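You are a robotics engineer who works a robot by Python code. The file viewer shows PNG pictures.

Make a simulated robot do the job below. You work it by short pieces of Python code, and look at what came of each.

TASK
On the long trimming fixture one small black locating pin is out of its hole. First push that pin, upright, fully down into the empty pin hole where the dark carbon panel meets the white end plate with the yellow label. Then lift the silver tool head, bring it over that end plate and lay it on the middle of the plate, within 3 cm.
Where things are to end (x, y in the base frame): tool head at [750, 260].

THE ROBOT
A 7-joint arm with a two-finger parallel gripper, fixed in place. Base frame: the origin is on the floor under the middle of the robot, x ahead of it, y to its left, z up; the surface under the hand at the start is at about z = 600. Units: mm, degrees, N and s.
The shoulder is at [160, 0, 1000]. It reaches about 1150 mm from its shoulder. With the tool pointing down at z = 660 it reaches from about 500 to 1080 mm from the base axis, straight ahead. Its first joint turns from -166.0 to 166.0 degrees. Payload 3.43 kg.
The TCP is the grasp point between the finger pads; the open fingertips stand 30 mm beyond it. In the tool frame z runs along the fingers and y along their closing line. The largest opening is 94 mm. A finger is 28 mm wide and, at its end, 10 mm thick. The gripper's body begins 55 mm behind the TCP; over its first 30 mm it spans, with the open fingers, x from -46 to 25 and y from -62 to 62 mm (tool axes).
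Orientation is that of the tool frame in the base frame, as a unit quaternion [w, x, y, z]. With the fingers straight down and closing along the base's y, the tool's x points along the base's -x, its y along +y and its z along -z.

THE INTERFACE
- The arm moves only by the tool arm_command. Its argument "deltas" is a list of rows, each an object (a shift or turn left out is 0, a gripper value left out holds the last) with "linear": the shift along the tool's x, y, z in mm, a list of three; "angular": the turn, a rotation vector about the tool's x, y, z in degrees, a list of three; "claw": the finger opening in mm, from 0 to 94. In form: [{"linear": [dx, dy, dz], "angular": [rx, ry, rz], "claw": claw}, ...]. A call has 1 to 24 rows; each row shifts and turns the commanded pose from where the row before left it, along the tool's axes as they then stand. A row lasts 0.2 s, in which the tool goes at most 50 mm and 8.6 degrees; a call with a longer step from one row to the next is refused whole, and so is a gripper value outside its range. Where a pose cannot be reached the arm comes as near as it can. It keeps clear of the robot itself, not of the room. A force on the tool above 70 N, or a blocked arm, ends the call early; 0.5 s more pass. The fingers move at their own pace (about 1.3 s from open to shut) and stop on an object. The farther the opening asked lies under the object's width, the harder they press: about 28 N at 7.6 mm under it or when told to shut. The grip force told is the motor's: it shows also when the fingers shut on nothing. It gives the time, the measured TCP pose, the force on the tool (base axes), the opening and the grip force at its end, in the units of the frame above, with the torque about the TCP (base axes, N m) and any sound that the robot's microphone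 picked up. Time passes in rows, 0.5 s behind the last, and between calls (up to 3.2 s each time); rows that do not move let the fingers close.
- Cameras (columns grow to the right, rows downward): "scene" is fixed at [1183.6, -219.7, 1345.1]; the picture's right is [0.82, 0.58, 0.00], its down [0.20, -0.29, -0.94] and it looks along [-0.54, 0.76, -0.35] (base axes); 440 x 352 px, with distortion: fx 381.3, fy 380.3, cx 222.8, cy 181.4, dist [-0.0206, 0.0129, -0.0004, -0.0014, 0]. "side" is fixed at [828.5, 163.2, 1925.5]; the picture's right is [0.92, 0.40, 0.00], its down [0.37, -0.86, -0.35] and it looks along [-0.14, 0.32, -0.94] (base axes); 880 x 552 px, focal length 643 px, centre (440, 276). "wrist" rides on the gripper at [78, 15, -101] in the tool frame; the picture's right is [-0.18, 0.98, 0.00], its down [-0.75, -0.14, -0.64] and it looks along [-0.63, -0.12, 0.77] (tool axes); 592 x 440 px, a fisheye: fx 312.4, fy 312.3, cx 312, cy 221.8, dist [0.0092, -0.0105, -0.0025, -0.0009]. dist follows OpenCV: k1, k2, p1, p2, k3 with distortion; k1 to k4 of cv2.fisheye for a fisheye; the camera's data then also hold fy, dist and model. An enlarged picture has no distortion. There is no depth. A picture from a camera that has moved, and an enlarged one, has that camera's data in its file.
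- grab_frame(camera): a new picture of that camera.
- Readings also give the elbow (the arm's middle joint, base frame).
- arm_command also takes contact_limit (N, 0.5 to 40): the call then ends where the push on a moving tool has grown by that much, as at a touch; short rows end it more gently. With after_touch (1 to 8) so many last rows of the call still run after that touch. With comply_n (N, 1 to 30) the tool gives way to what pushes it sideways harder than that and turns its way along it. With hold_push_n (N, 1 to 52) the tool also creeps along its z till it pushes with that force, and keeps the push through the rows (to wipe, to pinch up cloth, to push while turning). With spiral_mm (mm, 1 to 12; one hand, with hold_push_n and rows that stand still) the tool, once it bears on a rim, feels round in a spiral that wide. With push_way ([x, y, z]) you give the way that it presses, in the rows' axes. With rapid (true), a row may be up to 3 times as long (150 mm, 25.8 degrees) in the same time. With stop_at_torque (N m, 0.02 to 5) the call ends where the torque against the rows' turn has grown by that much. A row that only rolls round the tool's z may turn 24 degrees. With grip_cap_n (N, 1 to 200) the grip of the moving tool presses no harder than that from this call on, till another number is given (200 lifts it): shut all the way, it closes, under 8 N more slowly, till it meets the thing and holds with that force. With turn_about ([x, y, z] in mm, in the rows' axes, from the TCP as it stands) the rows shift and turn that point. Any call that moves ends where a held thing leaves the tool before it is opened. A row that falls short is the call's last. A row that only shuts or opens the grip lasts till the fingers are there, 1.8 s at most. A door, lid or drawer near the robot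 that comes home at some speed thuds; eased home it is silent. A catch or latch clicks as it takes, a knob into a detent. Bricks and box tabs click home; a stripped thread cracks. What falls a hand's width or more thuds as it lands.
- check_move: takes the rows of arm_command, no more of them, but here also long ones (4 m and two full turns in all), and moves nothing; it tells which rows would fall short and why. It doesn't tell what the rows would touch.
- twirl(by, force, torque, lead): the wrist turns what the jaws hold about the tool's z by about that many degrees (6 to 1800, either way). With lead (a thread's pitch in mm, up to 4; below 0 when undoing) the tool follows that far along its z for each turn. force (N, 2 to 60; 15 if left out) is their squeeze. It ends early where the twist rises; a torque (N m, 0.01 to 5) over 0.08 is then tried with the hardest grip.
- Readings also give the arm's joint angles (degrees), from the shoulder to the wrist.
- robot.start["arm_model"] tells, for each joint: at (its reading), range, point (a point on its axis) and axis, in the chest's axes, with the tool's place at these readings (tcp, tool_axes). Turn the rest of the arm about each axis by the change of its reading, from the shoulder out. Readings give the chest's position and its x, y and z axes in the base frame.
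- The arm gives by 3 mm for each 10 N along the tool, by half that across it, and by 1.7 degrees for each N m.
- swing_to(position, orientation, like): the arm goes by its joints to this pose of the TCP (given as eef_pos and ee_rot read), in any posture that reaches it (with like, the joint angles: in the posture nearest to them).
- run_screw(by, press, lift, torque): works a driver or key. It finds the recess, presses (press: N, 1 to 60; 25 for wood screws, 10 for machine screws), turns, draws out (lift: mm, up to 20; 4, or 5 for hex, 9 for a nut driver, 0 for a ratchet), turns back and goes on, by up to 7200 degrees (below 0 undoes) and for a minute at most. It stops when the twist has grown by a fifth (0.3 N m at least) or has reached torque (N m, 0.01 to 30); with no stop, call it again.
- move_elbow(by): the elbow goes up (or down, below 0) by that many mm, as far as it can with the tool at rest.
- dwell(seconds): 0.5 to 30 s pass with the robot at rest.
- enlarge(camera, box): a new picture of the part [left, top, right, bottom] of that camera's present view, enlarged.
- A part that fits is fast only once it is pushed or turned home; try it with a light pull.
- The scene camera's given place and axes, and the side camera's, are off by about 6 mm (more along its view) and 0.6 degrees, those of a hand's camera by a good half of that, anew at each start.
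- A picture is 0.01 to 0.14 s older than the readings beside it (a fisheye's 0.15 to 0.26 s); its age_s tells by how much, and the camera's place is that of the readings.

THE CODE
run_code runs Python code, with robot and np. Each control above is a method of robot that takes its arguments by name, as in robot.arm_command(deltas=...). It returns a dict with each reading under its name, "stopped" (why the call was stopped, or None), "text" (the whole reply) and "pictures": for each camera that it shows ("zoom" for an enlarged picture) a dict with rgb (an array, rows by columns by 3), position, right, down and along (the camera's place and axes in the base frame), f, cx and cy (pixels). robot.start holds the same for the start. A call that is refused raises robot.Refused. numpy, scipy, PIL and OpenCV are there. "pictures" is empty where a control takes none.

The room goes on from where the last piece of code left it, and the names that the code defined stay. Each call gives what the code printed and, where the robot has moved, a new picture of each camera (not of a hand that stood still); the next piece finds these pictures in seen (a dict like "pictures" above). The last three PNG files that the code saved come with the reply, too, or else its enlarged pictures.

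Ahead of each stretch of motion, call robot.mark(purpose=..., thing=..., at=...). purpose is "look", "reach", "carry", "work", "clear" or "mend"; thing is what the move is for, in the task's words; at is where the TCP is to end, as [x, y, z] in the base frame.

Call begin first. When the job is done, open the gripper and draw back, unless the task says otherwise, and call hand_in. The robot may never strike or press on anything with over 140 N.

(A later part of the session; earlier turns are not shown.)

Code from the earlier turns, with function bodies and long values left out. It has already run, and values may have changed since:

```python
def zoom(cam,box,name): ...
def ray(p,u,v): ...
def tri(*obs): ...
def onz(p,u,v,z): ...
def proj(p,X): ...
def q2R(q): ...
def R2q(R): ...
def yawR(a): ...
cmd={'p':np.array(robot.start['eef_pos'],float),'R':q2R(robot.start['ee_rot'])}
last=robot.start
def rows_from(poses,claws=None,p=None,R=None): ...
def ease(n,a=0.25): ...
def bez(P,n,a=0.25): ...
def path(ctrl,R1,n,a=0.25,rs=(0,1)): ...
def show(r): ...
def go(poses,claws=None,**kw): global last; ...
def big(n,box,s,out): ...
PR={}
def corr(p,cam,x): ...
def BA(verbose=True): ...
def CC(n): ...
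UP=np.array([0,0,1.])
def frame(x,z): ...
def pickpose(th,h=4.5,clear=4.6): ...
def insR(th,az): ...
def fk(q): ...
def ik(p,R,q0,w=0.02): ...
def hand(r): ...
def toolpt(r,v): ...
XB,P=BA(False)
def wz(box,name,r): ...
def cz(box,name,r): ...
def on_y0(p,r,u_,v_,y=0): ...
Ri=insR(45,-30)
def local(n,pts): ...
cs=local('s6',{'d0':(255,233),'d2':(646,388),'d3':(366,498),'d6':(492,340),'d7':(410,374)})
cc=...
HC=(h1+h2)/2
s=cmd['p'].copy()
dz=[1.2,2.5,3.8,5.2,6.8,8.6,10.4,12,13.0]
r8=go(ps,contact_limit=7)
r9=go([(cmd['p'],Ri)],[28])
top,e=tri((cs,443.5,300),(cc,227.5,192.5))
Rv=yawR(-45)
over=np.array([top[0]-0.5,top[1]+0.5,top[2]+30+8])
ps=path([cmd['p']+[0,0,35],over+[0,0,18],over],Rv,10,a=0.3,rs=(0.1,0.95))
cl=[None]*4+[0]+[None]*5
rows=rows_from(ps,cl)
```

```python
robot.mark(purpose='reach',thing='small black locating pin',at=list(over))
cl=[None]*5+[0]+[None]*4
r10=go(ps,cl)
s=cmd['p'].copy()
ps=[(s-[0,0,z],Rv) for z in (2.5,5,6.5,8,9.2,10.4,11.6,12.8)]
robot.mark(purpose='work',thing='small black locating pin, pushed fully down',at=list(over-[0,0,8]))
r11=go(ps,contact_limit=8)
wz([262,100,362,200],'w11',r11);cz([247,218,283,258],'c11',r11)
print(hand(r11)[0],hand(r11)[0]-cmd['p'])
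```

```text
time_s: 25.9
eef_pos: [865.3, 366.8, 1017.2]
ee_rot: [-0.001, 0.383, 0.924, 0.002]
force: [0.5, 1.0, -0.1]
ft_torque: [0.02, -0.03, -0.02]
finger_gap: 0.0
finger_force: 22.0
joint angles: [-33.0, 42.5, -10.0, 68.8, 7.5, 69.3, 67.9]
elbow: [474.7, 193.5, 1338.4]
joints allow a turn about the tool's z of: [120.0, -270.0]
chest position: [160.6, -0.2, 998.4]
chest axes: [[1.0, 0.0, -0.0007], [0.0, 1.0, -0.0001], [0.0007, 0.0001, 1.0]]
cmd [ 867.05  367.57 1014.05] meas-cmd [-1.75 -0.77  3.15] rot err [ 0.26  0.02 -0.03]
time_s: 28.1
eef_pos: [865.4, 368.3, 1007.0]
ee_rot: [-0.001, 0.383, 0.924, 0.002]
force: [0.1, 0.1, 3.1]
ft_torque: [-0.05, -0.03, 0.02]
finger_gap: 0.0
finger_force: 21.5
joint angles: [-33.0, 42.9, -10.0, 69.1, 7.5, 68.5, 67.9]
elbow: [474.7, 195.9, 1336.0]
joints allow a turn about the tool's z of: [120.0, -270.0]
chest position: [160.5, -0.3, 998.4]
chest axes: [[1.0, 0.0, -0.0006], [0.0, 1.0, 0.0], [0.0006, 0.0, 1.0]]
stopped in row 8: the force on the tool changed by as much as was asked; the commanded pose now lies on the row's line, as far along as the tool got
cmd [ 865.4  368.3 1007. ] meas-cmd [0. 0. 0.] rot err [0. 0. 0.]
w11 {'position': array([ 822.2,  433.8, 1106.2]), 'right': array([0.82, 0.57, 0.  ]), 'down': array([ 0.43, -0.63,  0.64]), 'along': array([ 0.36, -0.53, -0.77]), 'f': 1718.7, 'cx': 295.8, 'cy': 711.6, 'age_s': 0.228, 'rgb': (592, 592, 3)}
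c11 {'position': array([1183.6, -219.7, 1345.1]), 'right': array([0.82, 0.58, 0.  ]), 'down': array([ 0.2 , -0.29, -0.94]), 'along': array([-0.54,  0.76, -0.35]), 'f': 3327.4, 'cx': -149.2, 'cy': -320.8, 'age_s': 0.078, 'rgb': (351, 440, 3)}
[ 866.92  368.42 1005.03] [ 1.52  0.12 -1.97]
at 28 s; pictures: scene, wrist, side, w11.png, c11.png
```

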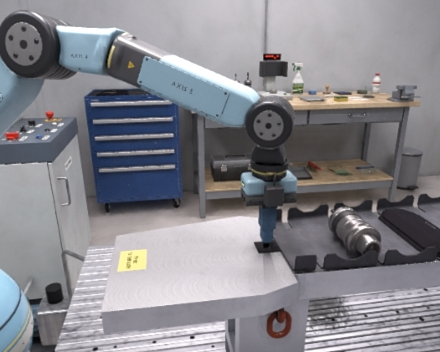

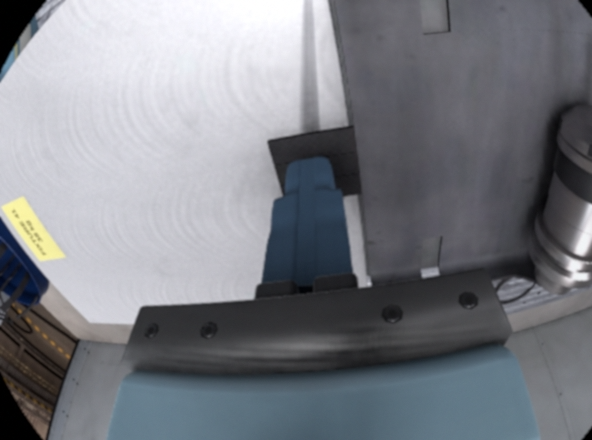

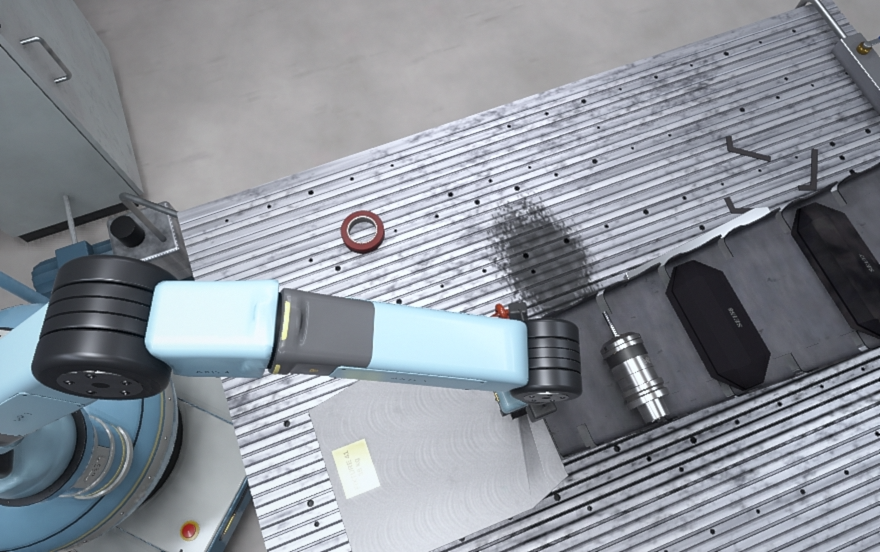

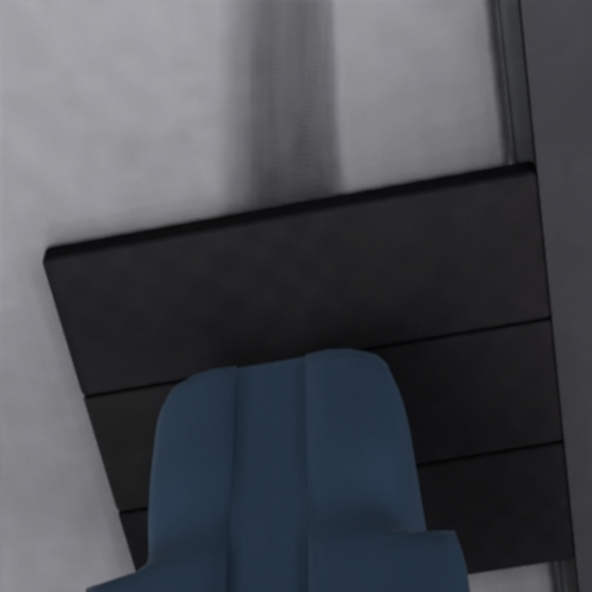

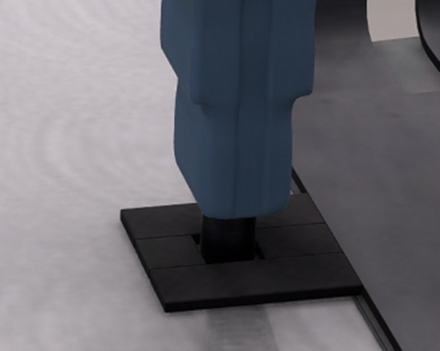

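```python
cmd['p']=np.array([867.05,367.57,1005.0]);cmd['R']=Rv
zoom('side',[585,300,690,432],'st');PR['st']=('side',r11)
cz([320,198,390,262],'ct',r11)
big('ct',(0,0,440,351),2,'a.png')
wz([500,90,592,310],'wt',r11)
```

```text
st {'position': array([ 828.5,  163.2, 1925.5]), 'right': array([0.92, 0.4 , 0.  ]), 'down': array([ 0.37, -0.86, -0.35]), 'along': array([-0.14,  0.32, -0.94]), 'f': 2689.0, 'cx': -385.9, 'cy': -100.4, 'age_s': 0.107, 'rgb': (552, 880, 3)}
ct {'position': array([1183.6, -219.7, 1345.1]), 'right': array([0.82, 0.58, 0.  ]), 'down': array([ 0.2 , -0.29, -0.94]), 'along': array([-0.54,  0.76, -0.35]), 'f': 2069.9, 'cx': -501.2, 'cy': -90.7, 'age_s': 0.078, 'rgb': (351, 440, 3)}
wt {'position': array([ 822.2,  433.8, 1106.2]), 'right': array([0.82, 0.57, 0.  ]), 'down': array([ 0.43, -0.63,  0.64]), 'along': array([ 0.36, -0.53, -0.77]), 'f': 553.5, 'cx': -279.9, 'cy': 363.1, 'age_s': 0.228, 'rgb': (592, 592, 3)}
at 28 s; pictures: ct.png, a.png, wt.png
```

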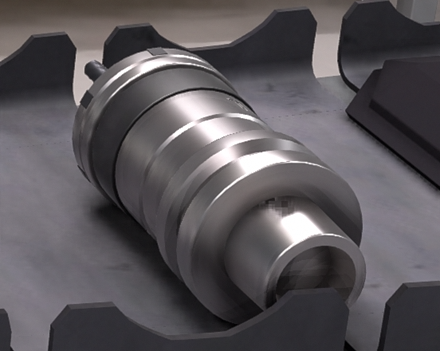

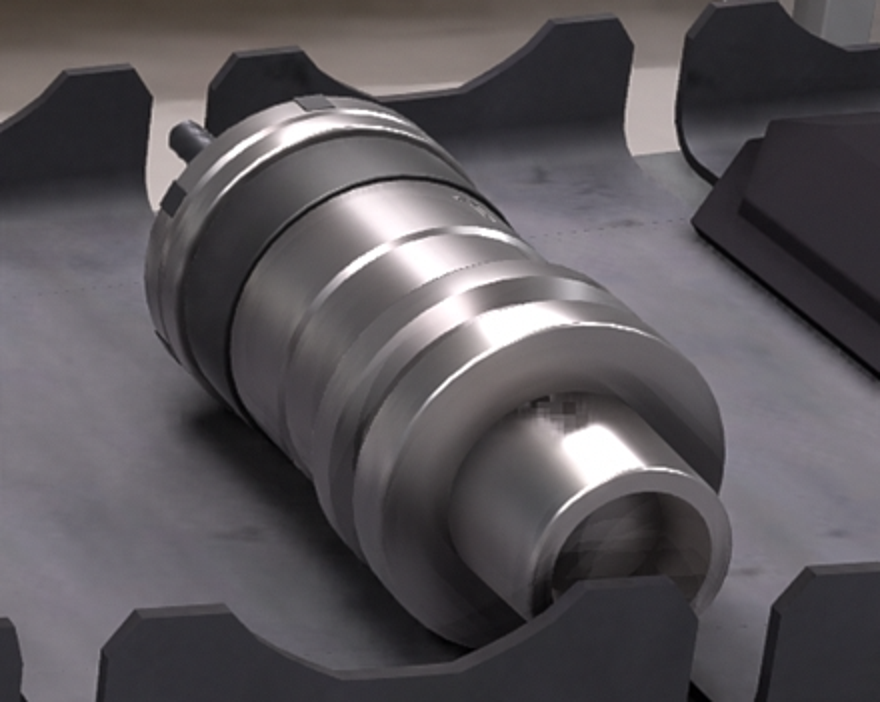

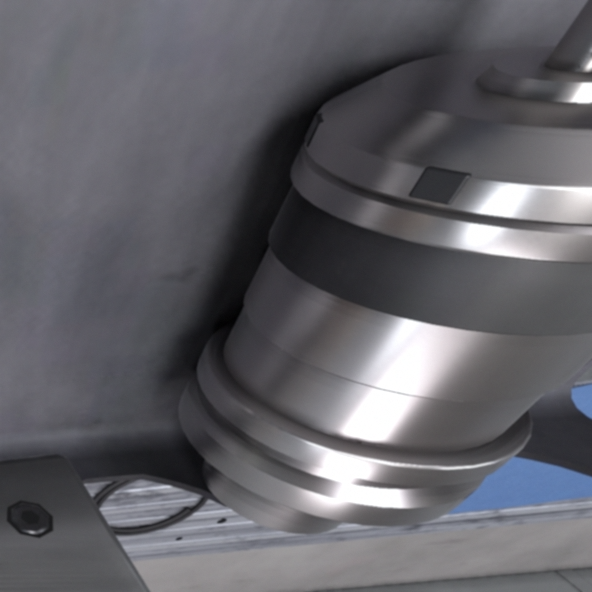

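View /workdir/runs/start0/st.png

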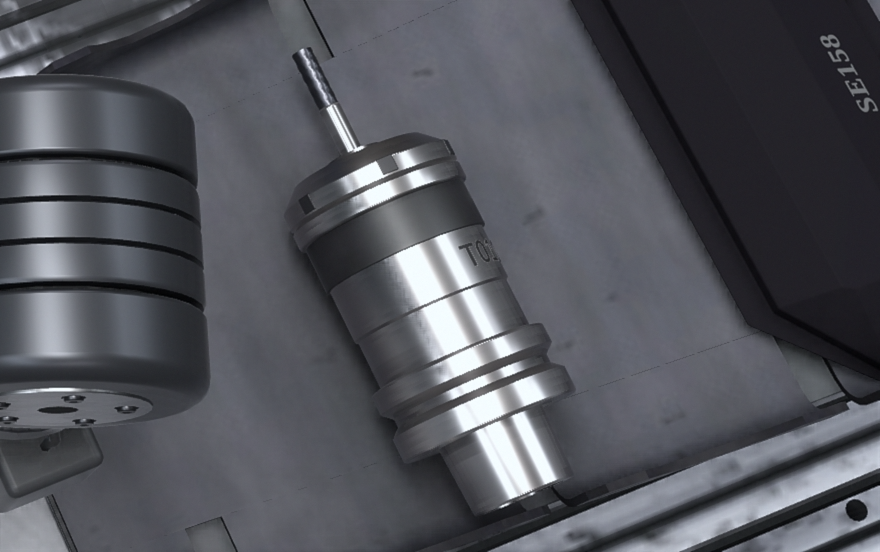

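```python
st,ct=CC('st'),CC('ct')
A,e1=tri((st,302,51),(ct,93,69));B,e2=tri((st,525,499),(ct,315.5,280));print(A,e1,B,e2,np.linalg.norm(A-B))
zc=(A[2]+B[2])/2;ax=(A-B);ax[2]=0;ax/=np.linalg.norm(ax);nr=np.array([ax[1],-ax[0],0]);print('axis',ax,np.degrees(np.arctan2(ax[1],ax[0])),nr)
for name,l,rr in [('shank end',(476,515),(572,478)),('shank root',(443,455),(545,410)),('flange back',(405,463),(575,389)),('flange front',(374,397),(543,325)),('step',(358,343),(508,279)),('band back',(330,293),(486,224)),('band front',(308,252),(465,181)),('ring',(293,238),(464,168)),('nut front',(286,212),(449,142))]:
    a,b=onz(st,*l,zc)-B,onz(st,*rr,zc)-B
    print(name,round(a@ax,1),round(b@ax,1),'lat',round(a@nr,1),round(b@nr,1))
print('rim tooth',tri((ct,300,291),(st,556,485)))
print('plate corners',[P[k] for k in('p1','p2','p3')],onz(CC('s_plate'),570,38,960),onz(CC('s_plate'),497,37,960),onz(CC('s_plate'),643,456,960))
print('SE158 edge',[(onz(st,*p,962)-B)@nr for p in ((572,0),(750,327))])
```

```text
[935.48 539.27 991.29] [0.19, 0.19] [1055.76  416.7   994.4 ] [0.11, 0.11] 171.7562683050046
axis [-0.7   0.71  0.  ] 134.4601932327406 [0.71 0.7  0.  ]
shank end 1.1 0.7 lat -17.4 19.0
shank root 23.2 24.6 lat -18.7 21.2
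flange back 25.3 27.4 lat -32.1 34.3
flange front 49.4 51.3 lat -32.0 34.4
step 68.3 70.1 lat -28.8 30.6
band back 87.6 90.5 lat -30.1 32.4
band front 103.5 107.2 lat -30.9 32.7
ring 110.0 111.6 lat -33.6 34.5
nut front 119.3 122.0 lat -31.9 33.9
rim tooth (array([1057.71,  423.27,  989.37]), [8.09, 8.09])
plate corners [array([969.45, 297.72, 960.34]), array([587.98, 228.72, 960.29]), array([758.4 ,  57.64, 960.24])] [791.72 477.41 960.  ] [743.81 457.02 960.  ] [939.51 236.07 960.  ]
SE158 edge [np.float64(114.97644644194182), np.float64(116.35531961390873)]
at 28 s; pictures: none, as the robot has not moved
```

```python
Cg=B+74*ax+1.0*nr;Cg[2]=993.0
def leanR(a):
    s,c=np.sin(np.radians(a)),np.cos(np.radians(a));return frame(ax,s*nr-c*UP)
Rt=leanR(19);zt=Rt.apply([0,0,1])
gT=Cg-18*zt;preT=gT-50*zt
print(Cg,gT,preT)
ps=path([cmd['p']+[0,0,75],preT-70*zt+[-20,-15,0],preT],Rt,11,a=0.3,rs=(0.15,0.9))
cl=[None,82]+[None]*9
rows=rows_from(ps+[(gT,Rt)],cl+[None]);print(max(np.linalg.norm(r['linear']) for r in rows),robot.check_move(deltas=rows)['text'])
def dcyl(X):
    v=X-Cg;v=v-ax*(v@ax);return np.linalg.norm(v)-33.5
for p,R in ps: print(p,round(min(dcyl(p+R.apply([0,y,30])) for y in (-51,-41,41,51)),1))
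print(ik(gT,Rt,np.array(last['joint angles'])))
```

```text
[1004.64  470.22  993.  ] [1000.46  466.11 1010.02] [ 988.84  454.71 1057.3 ]
50.00000000000001 every row is in reach
[ 867.21  367.68 1010.64] 86.1
[ 869.39  369.11 1026.09] 82.9
[ 876.66  373.95 1046.47] 76.3
[ 889.27  382.4  1065.16] 68.3
[ 905.48  393.43 1079.2 ] 60.8
[ 924.05  406.27 1087.68] 54.3
[ 943.65  420.15 1089.68] 48.7
[ 962.57  434.   1084.31] 40.9
[ 977.63  445.55 1072.89] 32.4
[ 986.21  452.49 1061.77] 25.0
[ 988.84  454.71 1057.3 ] 22.4
(array([-29.86,  60.21,  -6.56,  36.41,  12.25,  65.65,  69.74]), np.float64(0.010397958600277707))
at 28 s; pictures: scene, wrist, side
```

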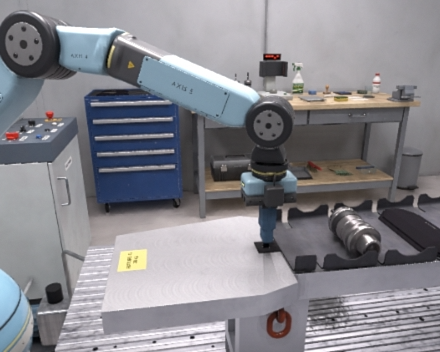

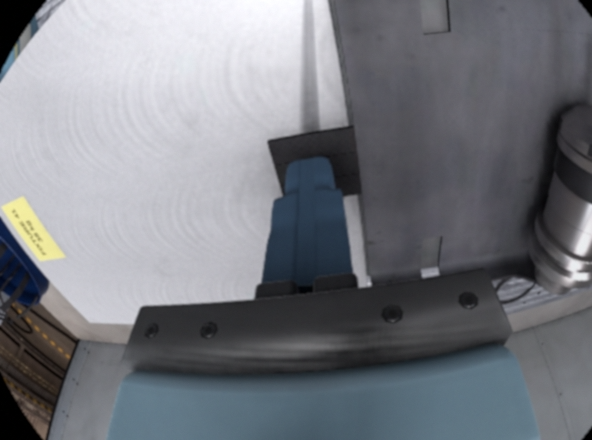

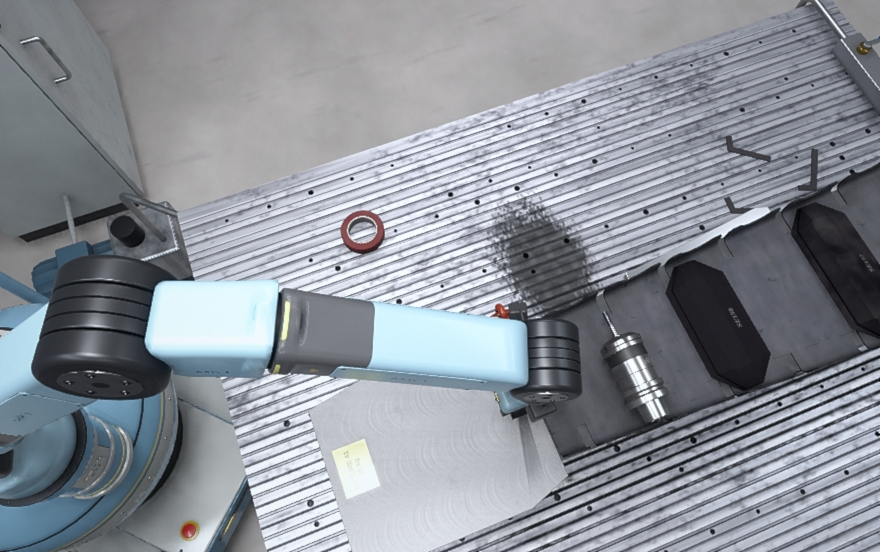

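```python
Rt=leanR(14);zt=Rt.apply([0,0,1])
gT=Cg-15*zt;preT=gT-50*zt
ps=path([cmd['p']+[0,0,75],preT-65*zt+[-20,-15,0],preT],Rt,11,a=0.3,rs=(0.15,0.9))
cl=[None,82]+[None]*9
ck=robot.check_move(deltas=rows_from(ps+[(gT,Rt)],cl+[None]))['text'];print(ck,ik(gT,Rt,np.array(last['joint angles'])))
assert 'every row' in ck
robot.mark(purpose='reach',thing='silver tool head',at=list(gT))
r12=go(ps,cl)
print(hand(r12)[0] if 'wrist' in r12['pictures'] else '')
wz([190,40,440,290],'w12',r12);cz([247,218,283,258],'c12',r12);cz([305,170,400,265],'c12t',r12)
print(hand(r12)[0],hand(r12)[0]-cmd['p'])
```

```text
every row is in reach (array([-29.59,  66.73,  -7.22,  22.68,  10.95,  77.44,  71.92]), np.float64(0.03576085515376511))
time_s: 30.7
eef_pos: [990.2, 459.1, 1058.9]
ee_rot: [0.047, 0.383, 0.916, 0.112]
force: [0.4, 0.0, -0.2]
ft_torque: [0.01, -0.01, 0.02]
finger_gap: 82.0
finger_force: 0.1
joint angles: [-29.6, 63.3, -7.8, 22.7, 11.2, 81.0, 71.8]
elbow: [565.0, 225.5, 1186.9]
joints allow a turn about the tool's z of: [100.0, -250.0]
chest position: [160.7, -0.2, 998.4]
chest axes: [[1.0, 0.0, -0.0008], [0.0, 1.0, -0.0001], [0.0008, 0.0001, 1.0]]
cmd [ 993.42  459.2  1056.07] meas-cmd [-3.22 -0.1   2.83] rot err [-0.05  0.02  0.16]

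w12 {'position': array([ 930.3,  509. , 1158.6]), 'right': array([0.81, 0.54, 0.23]), 'down': array([ 0.32, -0.74,  0.59]), 'along': array([ 0.49, -0.4 , -0.77]), 'f': 613.8, 'cx': 287.7, 'cy': 439.6, 'age_s': 0.211, 'rgb': (592, 592, 3)}
c12 {'position': array([1183.6, -219.7, 1345.1]), 'right': array([0.82, 0.58, 0.  ]), 'down': array([ 0.2 , -0.29, -0.94]), 'along': array([-0.54,  0.76, -0.35]), 'f': 3327.4, 'cx': -149.2, 'cy': -320.8, 'age_s': 0.127, 'rgb': (351, 440, 3)}
c12t {'position': array([1183.6, -219.7, 1345.1]), 'right': array([0.82, 0.58, 0.  ]), 'down': array([ 0.2 , -0.29, -0.94]), 'along': array([-0.54,  0.76, -0.35]), 'f': 1395.6, 'cx': -257.2, 'cy': 42.0, 'age_s': 0.127, 'rgb': (351, 440, 3)}
[ 992.01  459.98 1057.12] [-1.4   0.78  1.05]
at 31 s; pictures: scene, wrist, side, w12.png, c12.png, c12t.png
```

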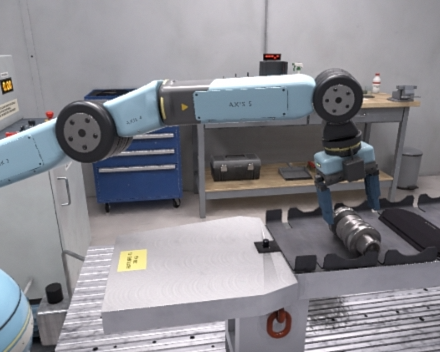

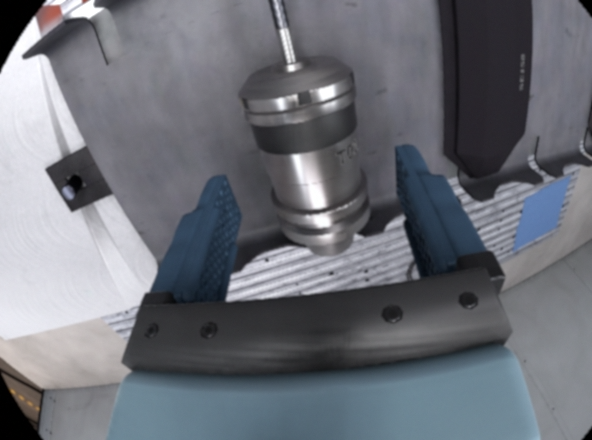

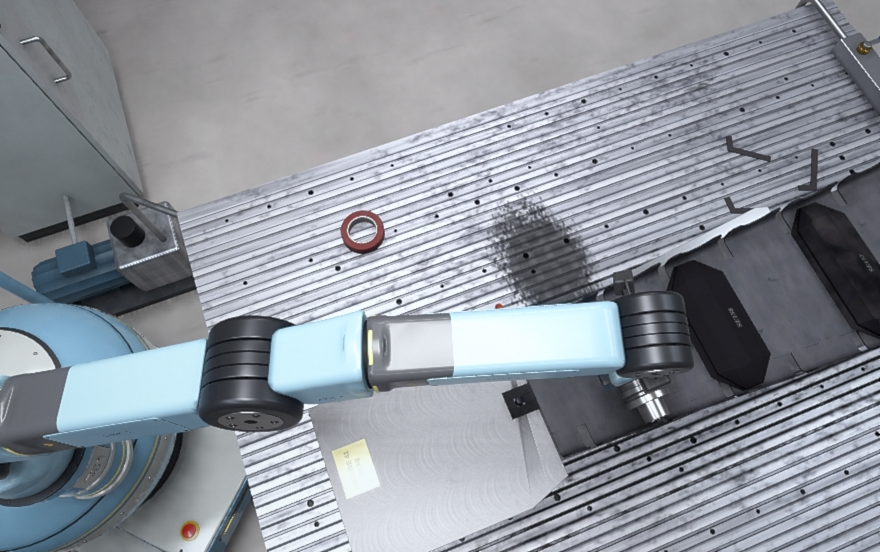

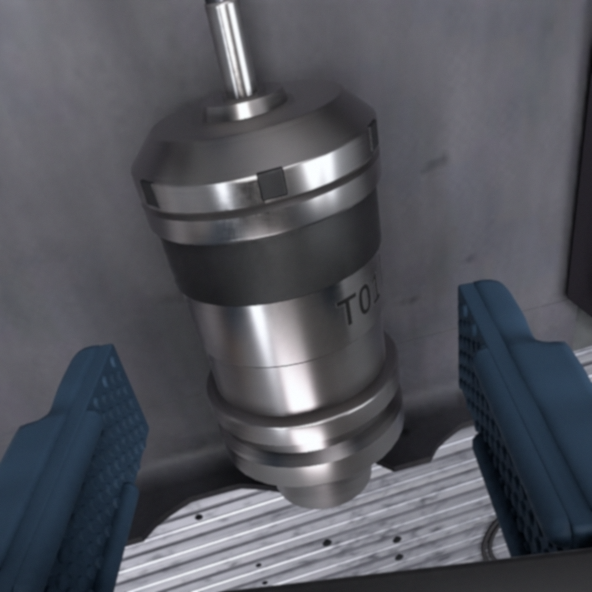

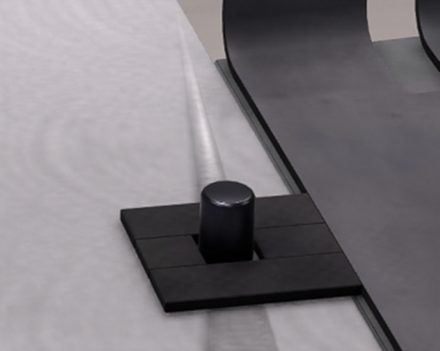

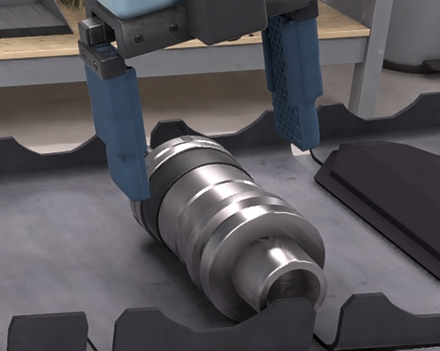

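```python
w=CC('w12');hp,hR=hand(r12)
for l,rr in [((177,283),(381,240)),((203,345),(384,315)),((133,178),(380,135))]:
    o,d1=ray(w,*l);o,d2=ray(w,*rr)
    f=lambda v:(v-ax*(v@ax))/np.linalg.norm(v-ax*(v@ax))
    m=f(f(d1)+f(d2));X=o+m*(993-o[2])/m[2]
    print('lateral vs Cg',(X-Cg)@nr,'radius',np.linalg.norm(X-o)*np.sin(np.arccos(f(d1)@f(d2))/2))
print('bit root',(onz(w,243,97,992)-B)@ax,(onz(w,243,97,992)-Cg)@nr)
print('hand vs line',hR.inv().apply(Cg-hp))
```

```text
lateral vs Cg -1.6504130657125893 radius 29.258801600403103
lateral vs Cg -1.3909524877268864 radius 27.90754264934561
lateral vs Cg -1.7499241813439883 radius 31.39450139825724
bit root 128.6357116866429 -1.805558593279412
hand vs line [-1.44  0.44 66.13]
at 31 s; pictures: none, as the robot has not moved
```

```python
Cg2=Cg-1.5*nr;Cg2[2]=992.0
gT=Cg2-15*zt
t=gT-np.array([-0.7,0.4,0.8])
robot.mark(purpose='reach',thing='silver tool head',at=list(gT))
ps=path([t-25*zt,t],Rt,10,a=0.3)
r13=go(ps,contact_limit=8)
wz([190,40,440,290],'w13',r13);cz([305,180,400,270],'c13t',r13)
hp,hR=hand(r13);print(hp,hp-cmd['p'],hR.inv().apply(Cg2-hp))
```

```text
time_s: 33.4
eef_pos: [1001.1, 467.3, 1005.6]
ee_rot: [0.047, 0.383, 0.916, 0.112]
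force: [0.0, 0.1, -0.9]
ft_torque: [0.02, -0.02, 0.01]
finger_gap: 82.0
finger_force: 0.2
joint angles: [-29.8, 65.7, -7.6, 24.6, 11.2, 76.7, 71.5]
elbow: [571.6, 228.4, 1166.4]
joints allow a turn about the tool's z of: [100.0, -250.0]
chest position: [160.8, -0.2, 998.4]
chest axes: [[1.0, 0.0, -0.0009], [0.0, 1.0, -0.0001], [0.0009, 0.0001, 1.0]]
cmd [1001.68  466.22 1005.75] meas-cmd [-0.58  1.08 -0.15] rot err [-0.05  0.02  0.16]
w13 {'position': array([ 939.9,  516. , 1107.5]), 'right': array([0.81, 0.54, 0.23]), 'down': array([ 0.32, -0.74,  0.59]), 'along': array([ 0.49, -0.4 , -0.77]), 'f': 613.8, 'cx': 287.7, 'cy': 439.6, 'age_s': 0.221, 'rgb': (592, 592, 3)}
c13t {'position': array([1183.6, -219.7, 1345.1]), 'right': array([0.82, 0.58, 0.  ]), 'down': array([ 0.2 , -0.29, -0.94]), 'along': array([-0.54,  0.76, -0.35]), 'f': 1471.7, 'cx': -283.4, 'cy': 5.4, 'age_s': 0.071, 'rgb': (351, 440, 3)}
[1001.52  467.18 1005.86] [-0.16  0.96  0.11] [-0.03 -0.52 14.14]
at 33 s; pictures: scene, wrist, side, w13.png, c13t.png
```

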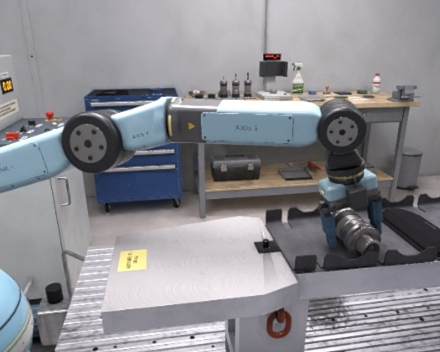

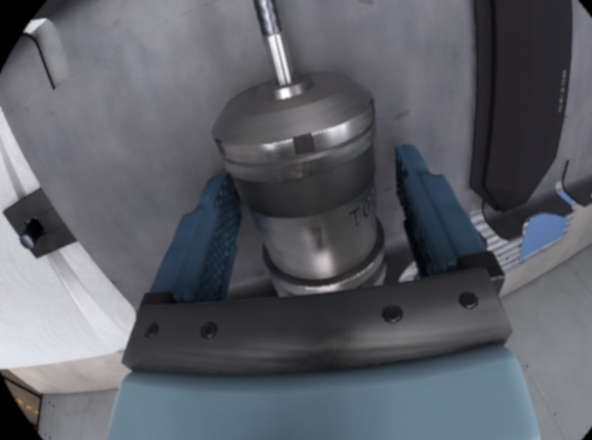

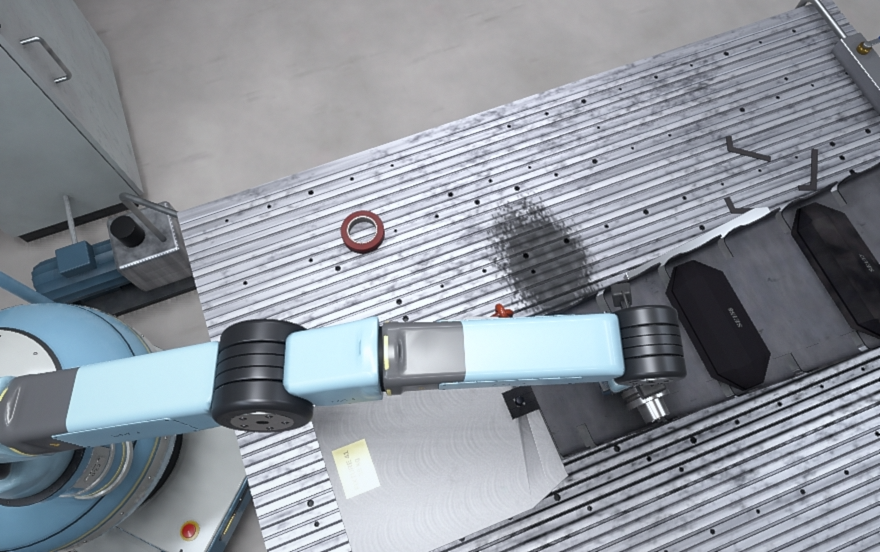

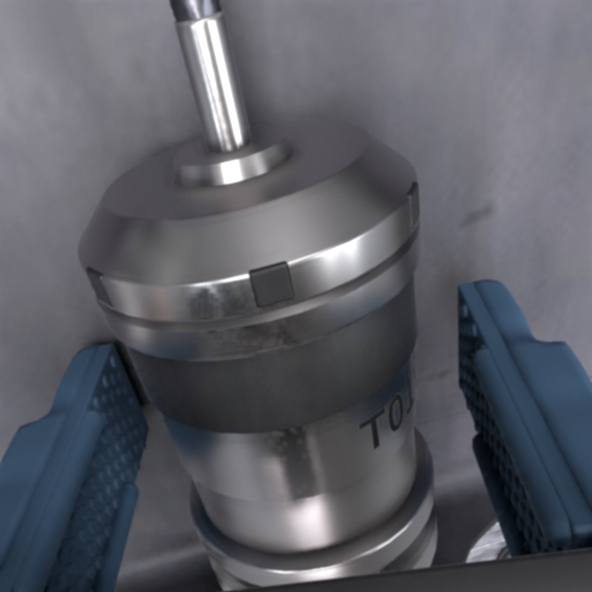

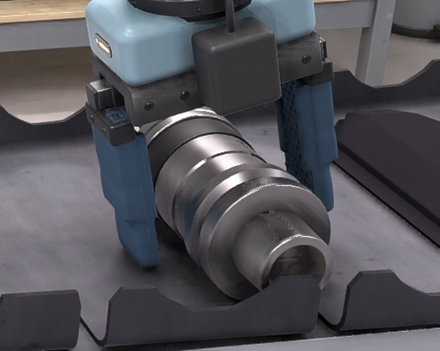

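```python
r14=go([(cmd['p'],Rt)],[0])
if 50<r14['finger_gap']<66 and r14['stopped'] is None:
    robot.mark(purpose='carry',thing='silver tool head',at=[750,260,1007])
    s=cmd['p'].copy()
    ps=path([s-30*zt],Rt,5,a=0.45)
    r15=go(ps)
    wz([190,40,440,290],'w15',r15);cz([305,170,400,260],'c15t',r15)
```

```text
time_s: 34.9
eef_pos: [1000.4, 466.0, 1006.4]
ee_rot: [0.046, 0.383, 0.916, 0.112]
force: [-1.1, 1.7, -0.4]
mean force: [-0.51, 0.52, 0.33]
ft_torque: [0.07, -0.07, -0.03]
finger_gap: 57.7
finger_force: 28.1
joint angles: [-29.8, 65.6, -7.5, 24.9, 11.3, 76.4, 71.5]
elbow: [569.2, 229.3, 1165.3]
joints allow a turn about the tool's z of: [100.0, -250.0]
chest position: [160.7, -0.2, 998.4]
chest axes: [[1.0, 0.0, -0.0007], [0.0, 1.0, -0.0001], [0.0007, 0.0001, 1.0]]
cmd [1001.68  466.22 1005.75] meas-cmd [-1.28 -0.22  0.65] rot err [-0.    0.13  0.17]
time_s: 36.2
eef_pos: [995.6, 460.8, 1036.7]
ee_rot: [0.044, 0.384, 0.916, 0.111]
force: [-0.8, -0.2, -15.2]
ft_torque: [-0.01, 0.09, 0.01]
finger_gap: 57.0
finger_force: 26.5
joint angles: [-29.5, 64.2, -7.5, 23.7, 11.2, 79.3, 71.6]
elbow: [570.4, 224.7, 1181.0]
joints allow a turn about the tool's z of: [100.0, -250.0]
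chest position: [160.6, 0.6, 998.8]
chest axes: [[1.0, 0.0, -0.0015], [0.0, 1.0, -0.0003], [0.0015, 0.0003, 1.0]]
cmd [ 996.5   461.14 1034.86] meas-cmd [-0.9  -0.34  1.84] rot err [-0.02  0.39  0.08]
w15 {'position': array([ 936.2,  510.9, 1137.2]), 'right': array([0.81, 0.54, 0.23]), 'down': array([ 0.32, -0.74,  0.59]), 'along': array([ 0.49, -0.4 , -0.77]), 'f': 613.8, 'cx': 287.7, 'cy': 439.6, 'age_s': 0.234, 'rgb': (592, 592, 3)}
c15t {'position': array([1183.6, -219.7, 1345.1]), 'right': array([0.82, 0.58, 0.  ]), 'down': array([ 0.2 , -0.29, -0.94]), 'along': array([-0.54,  0.76, -0.35]), 'f': 1473.0, 'cx': -283.6, 'cy': 44.3, 'age_s': 0.084, 'rgb': (351, 440, 3)}
at 36 s; pictures: scene, wrist, side, w15.png, c15t.png
```

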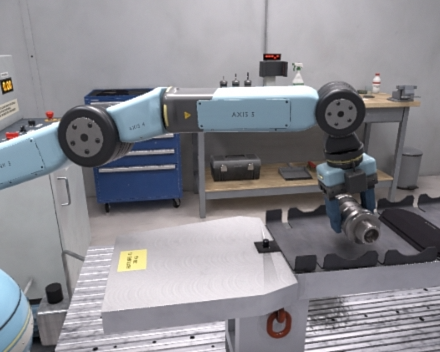

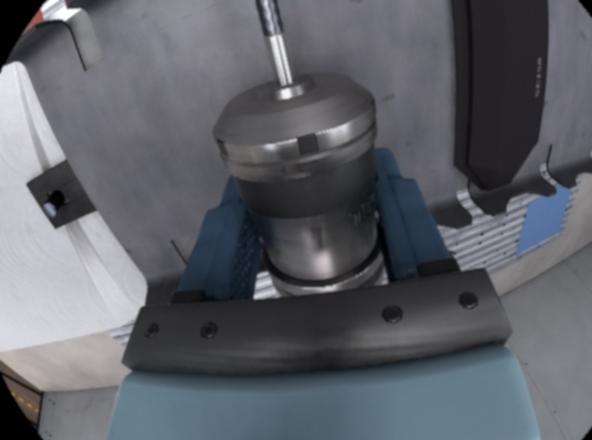

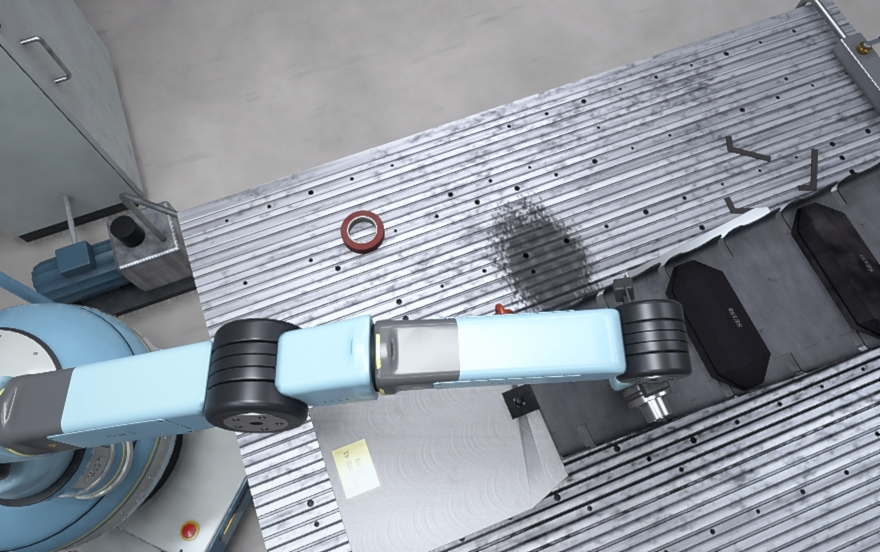

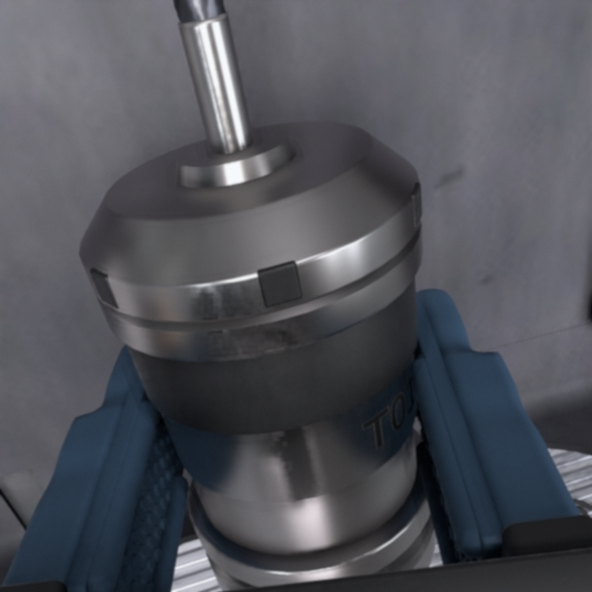

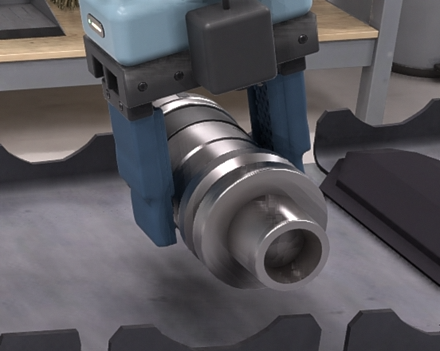

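```python
Cp=np.array([750,260,991.5])-4*ax
pT=Cp-14.3*zt
ab=pT+[0,0,10]
ps=path([cmd['p']+[-15,-15,45],ab+[25,20,85],ab],Rt,16,a=0.35)
rows=rows_from(ps);print(max(np.linalg.norm(r['linear']) for r in rows),robot.check_move(deltas=rows)['text'])
print(np.array([p for p,R in ps]))
robot.mark(purpose='carry',thing='silver tool head',at=list(pT))
r16=go(ps)
wz([190,40,440,290],'w16',r16);cz([120,170,240,280],'c16t',r16)
hp,hR=hand(r16);print(hp,hp-cmd['p'])
```

```text
29.259779497777743 every row is in reach
[[ 994.95  459.66 1038.32]
 [ 988.31  453.72 1046.15]
 [ 975.6   442.72 1054.54]
 [ 958.01  427.73 1061.85]
 [ 937.24  410.18 1067.53]
 [ 915.1   391.57 1071.37]
 [ 892.73  372.82 1073.43]
 [ 870.28  354.06 1073.8 ]
 [ 847.83  335.34 1072.41]
 [ 825.5   316.76 1068.98]
 [ 803.54  298.53 1062.98]
 [ 783.32  281.79 1053.93]
 [ 767.04  268.37 1042.06]
 [ 756.49  259.71 1029.19]
 [ 751.58  255.72 1019.13]
 [ 750.33  254.72 1015.38]]
time_s: 39.9
eef_pos: [749.8, 254.2, 1016.8]
ee_rot: [0.044, 0.384, 0.916, 0.111]
force: [0.8, -0.1, -15.4]
ft_torque: [0.03, 0.07, 0.02]
finger_gap: 56.1
finger_force: 24.4
joint angles: [-27.2, 21.1, -7.0, 106.1, 12.4, 41.0, 57.8]
elbow: [358.3, 91.9, 1449.9]
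joints allow a turn about the tool's z of: [150.0, -290.0]
chest position: [160.3, 0.5, 998.8]
chest axes: [[1.0, 0.0, -0.0011], [0.0, 1.0, -0.0002], [0.0011, 0.0002, 1.0]]
cmd [ 750.33  254.72 1015.38] meas-cmd [-0.53 -0.52  1.42] rot err [-0.02  0.39  0.08]
w16 {'position': array([ 688.6,  301.4, 1117.4]), 'right': array([0.81, 0.54, 0.23]), 'down': array([ 0.32, -0.74,  0.59]), 'along': array([ 0.49, -0.4 , -0.77]), 'f': 613.8, 'cx': 287.7, 'cy': 439.6, 'age_s': 0.222, 'rgb': (592, 592, 3)}
c16t {'position': array([1183.6, -219.7, 1345.1]), 'right': array([0.82, 0.58, 0.  ]), 'down': array([ 0.2 , -0.29, -0.94]), 'along': array([-0.54,  0.76, -0.35]), 'f': 1210.2, 'cx': 355.9, 'cy': 36.1, 'age_s': 0.072, 'rgb': (351, 440, 3)}
[ 750.09  252.67 1015.64] [-0.24 -2.05  0.27]
at 40 s; pictures: scene, wrist, side, w16.png, c16t.png
```

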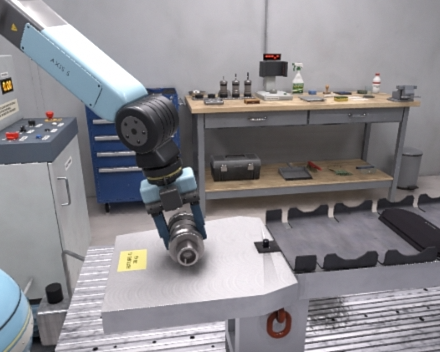

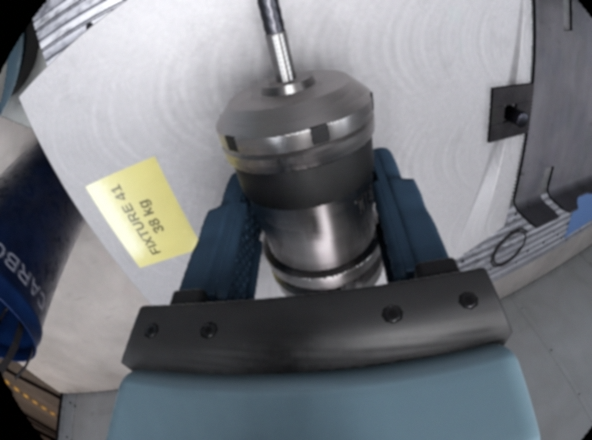

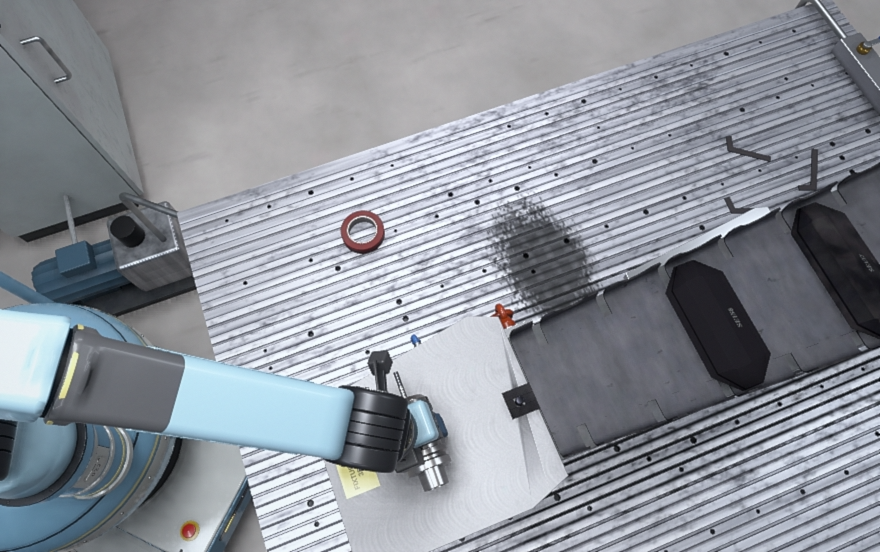

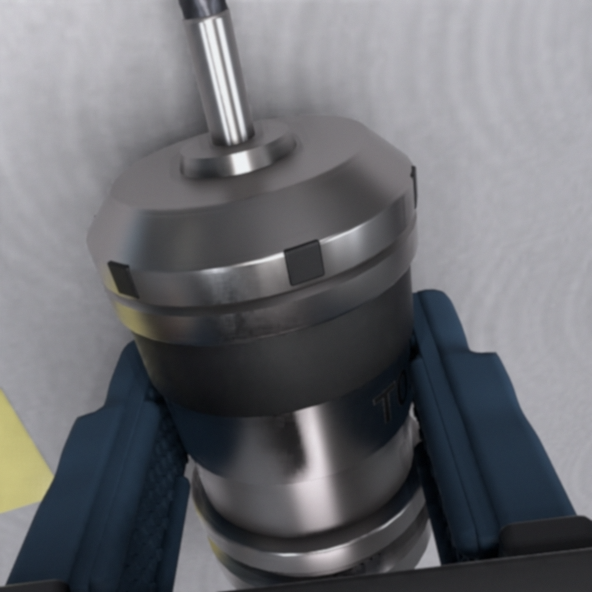

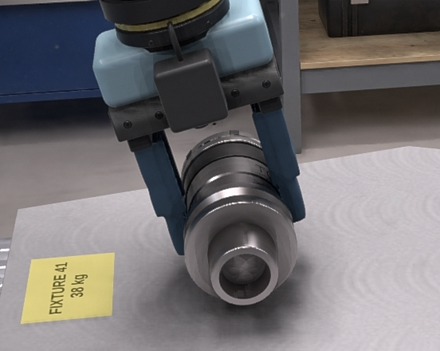

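```python
s=cmd['p'].copy()
ps=[(s-[0,0,z],Rt) for z in (1.5,3,4.3,5.5,6.7,7.9,9,10,11,12,13,14)]
r17=go(ps,contact_limit=12)
wz([190,40,440,290],'w17',r17);cz([140,200,230,280],'c17t',r17)
hp,hR=hand(r17);print(hp,hp-cmd['p'])
```

```text
time_s: 42.6
eef_pos: [749.7, 255.3, 1009.9]
ee_rot: [0.048, 0.383, 0.916, 0.111]
force: [-0.5, 0.2, -11.3]
ft_torque: [0.02, 0.2, 0.01]
finger_gap: 56.1
finger_force: 23.7
joint angles: [-27.3, 21.3, -7.0, 106.8, 12.5, 39.8, 57.8]
elbow: [360.1, 95.6, 1449.3]
joints allow a turn about the tool's z of: [160.0, -290.0]
chest position: [160.2, 0.4, 998.9]
chest axes: [[1.0, 0.0, -0.001], [0.0, 1.0, -0.0001], [0.001, 0.0001, 1.0]]
stopped in row 11: the force on the tool changed by as much as was asked; the commanded pose now lies on the row's line, as far along as the tool got
cmd [ 749.7  255.3 1009.9] meas-cmd [0. 0. 0.] rot err [0. 0. 0.]
w17 {'position': array([ 688.2,  303. , 1110.5]), 'right': array([0.81, 0.54, 0.24]), 'down': array([ 0.32, -0.74,  0.59]), 'along': array([ 0.49, -0.4 , -0.77]), 'f': 613.8, 'cx': 287.7, 'cy': 439.6, 'age_s': 0.235, 'rgb': (592, 592, 3)}
c17t {'position': array([1183.6, -219.7, 1345.1]), 'right': array([0.82, 0.58, 0.  ]), 'down': array([ 0.2 , -0.29, -0.94]), 'along': array([-0.54,  0.76, -0.35]), 'f': 1663.7, 'cx': 385.0, 'cy': -81.4, 'age_s': 0.118, 'rgb': (351, 440, 3)}
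[ 750.27  254.22 1009.12] [ 0.57 -1.08 -0.78]
at 43 s; pictures: scene, wrist, side, w17.png, c17t.png
```

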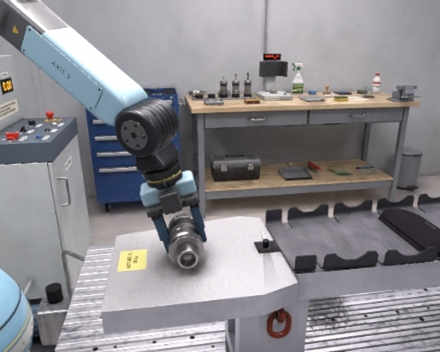

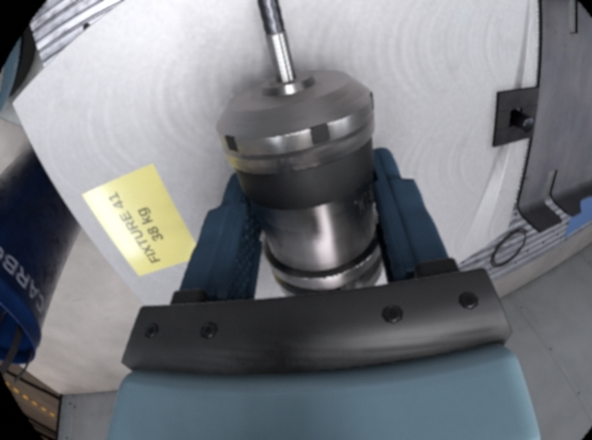

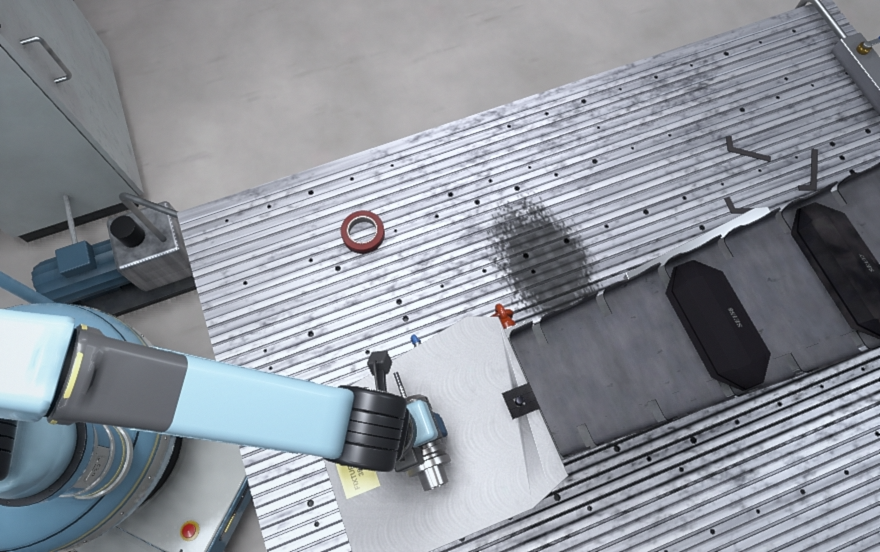

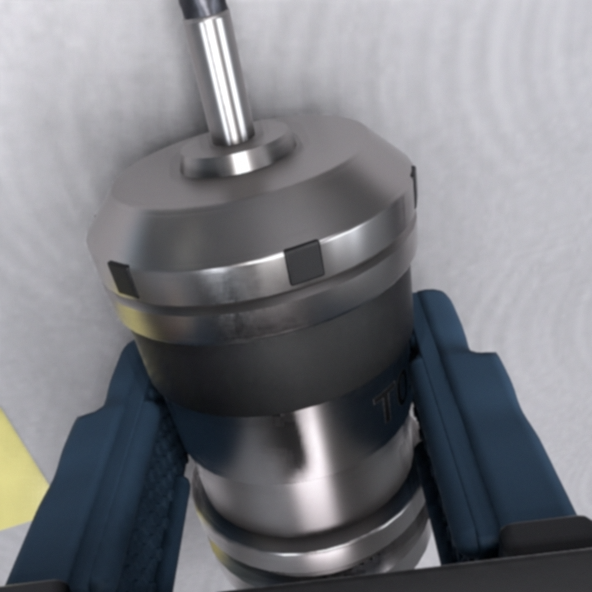

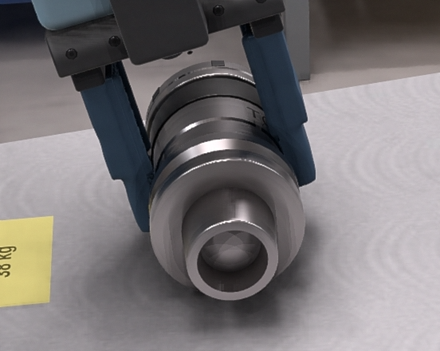

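```python
cmd['p']=np.array([750.33,254.72,1008.6]);cmd['R']=Rt
s=cmd['p'].copy()
r18=go([(s-[0,0,z],Rt) for z in (1.1,2.2,3.0,3.0,3.0)])
wz([190,40,440,290],'w18',r18);cz([140,200,230,280],'c18t',r18)
```

```text
time_s: 43.6
eef_pos: [748.6, 253.6, 1010.0]
ee_rot: [0.049, 0.383, 0.915, 0.113]
force: [1.6, -2.4, -4.3]
mean force: [1.45, -1.57, -3.85]
ft_torque: [-0.22, -0.16, -0.13]
finger_gap: 56.1
finger_force: 24.8
joint angles: [-27.3, 21.2, -6.9, 107.0, 12.5, 39.5, 57.7]
elbow: [358.3, 95.0, 1447.5]
joints allow a turn about the tool's z of: [160.0, -290.0]
chest position: [160.8, 1.0, 998.7]
chest axes: [[1.0, 0.0, -0.0008], [0.0, 1.0, 0.0], [0.0008, 0.0, 1.0]]
cmd [ 750.33  254.72 1005.6 ] meas-cmd [-1.73 -1.12  4.4 ] rot err [-0.02 -0.24  0.09]
w18 {'position': array([ 687.1,  302.4, 1110.1]), 'right': array([0.81, 0.54, 0.24]), 'down': array([ 0.32, -0.74,  0.59]), 'along': array([ 0.49, -0.4 , -0.77]), 'f': 613.8, 'cx': 287.7, 'cy': 439.6, 'age_s': 0.21, 'rgb': (592, 592, 3)}
c18t {'position': array([1183.6, -219.7, 1345.1]), 'right': array([0.82, 0.58, 0.  ]), 'down': array([ 0.2 , -0.29, -0.94]), 'along': array([-0.54,  0.76, -0.35]), 'f': 1663.7, 'cx': 385.0, 'cy': -81.4, 'age_s': 0.093, 'rgb': (351, 440, 3)}
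at 44 s; pictures: scene, wrist, side, w18.png, c18t.png
```

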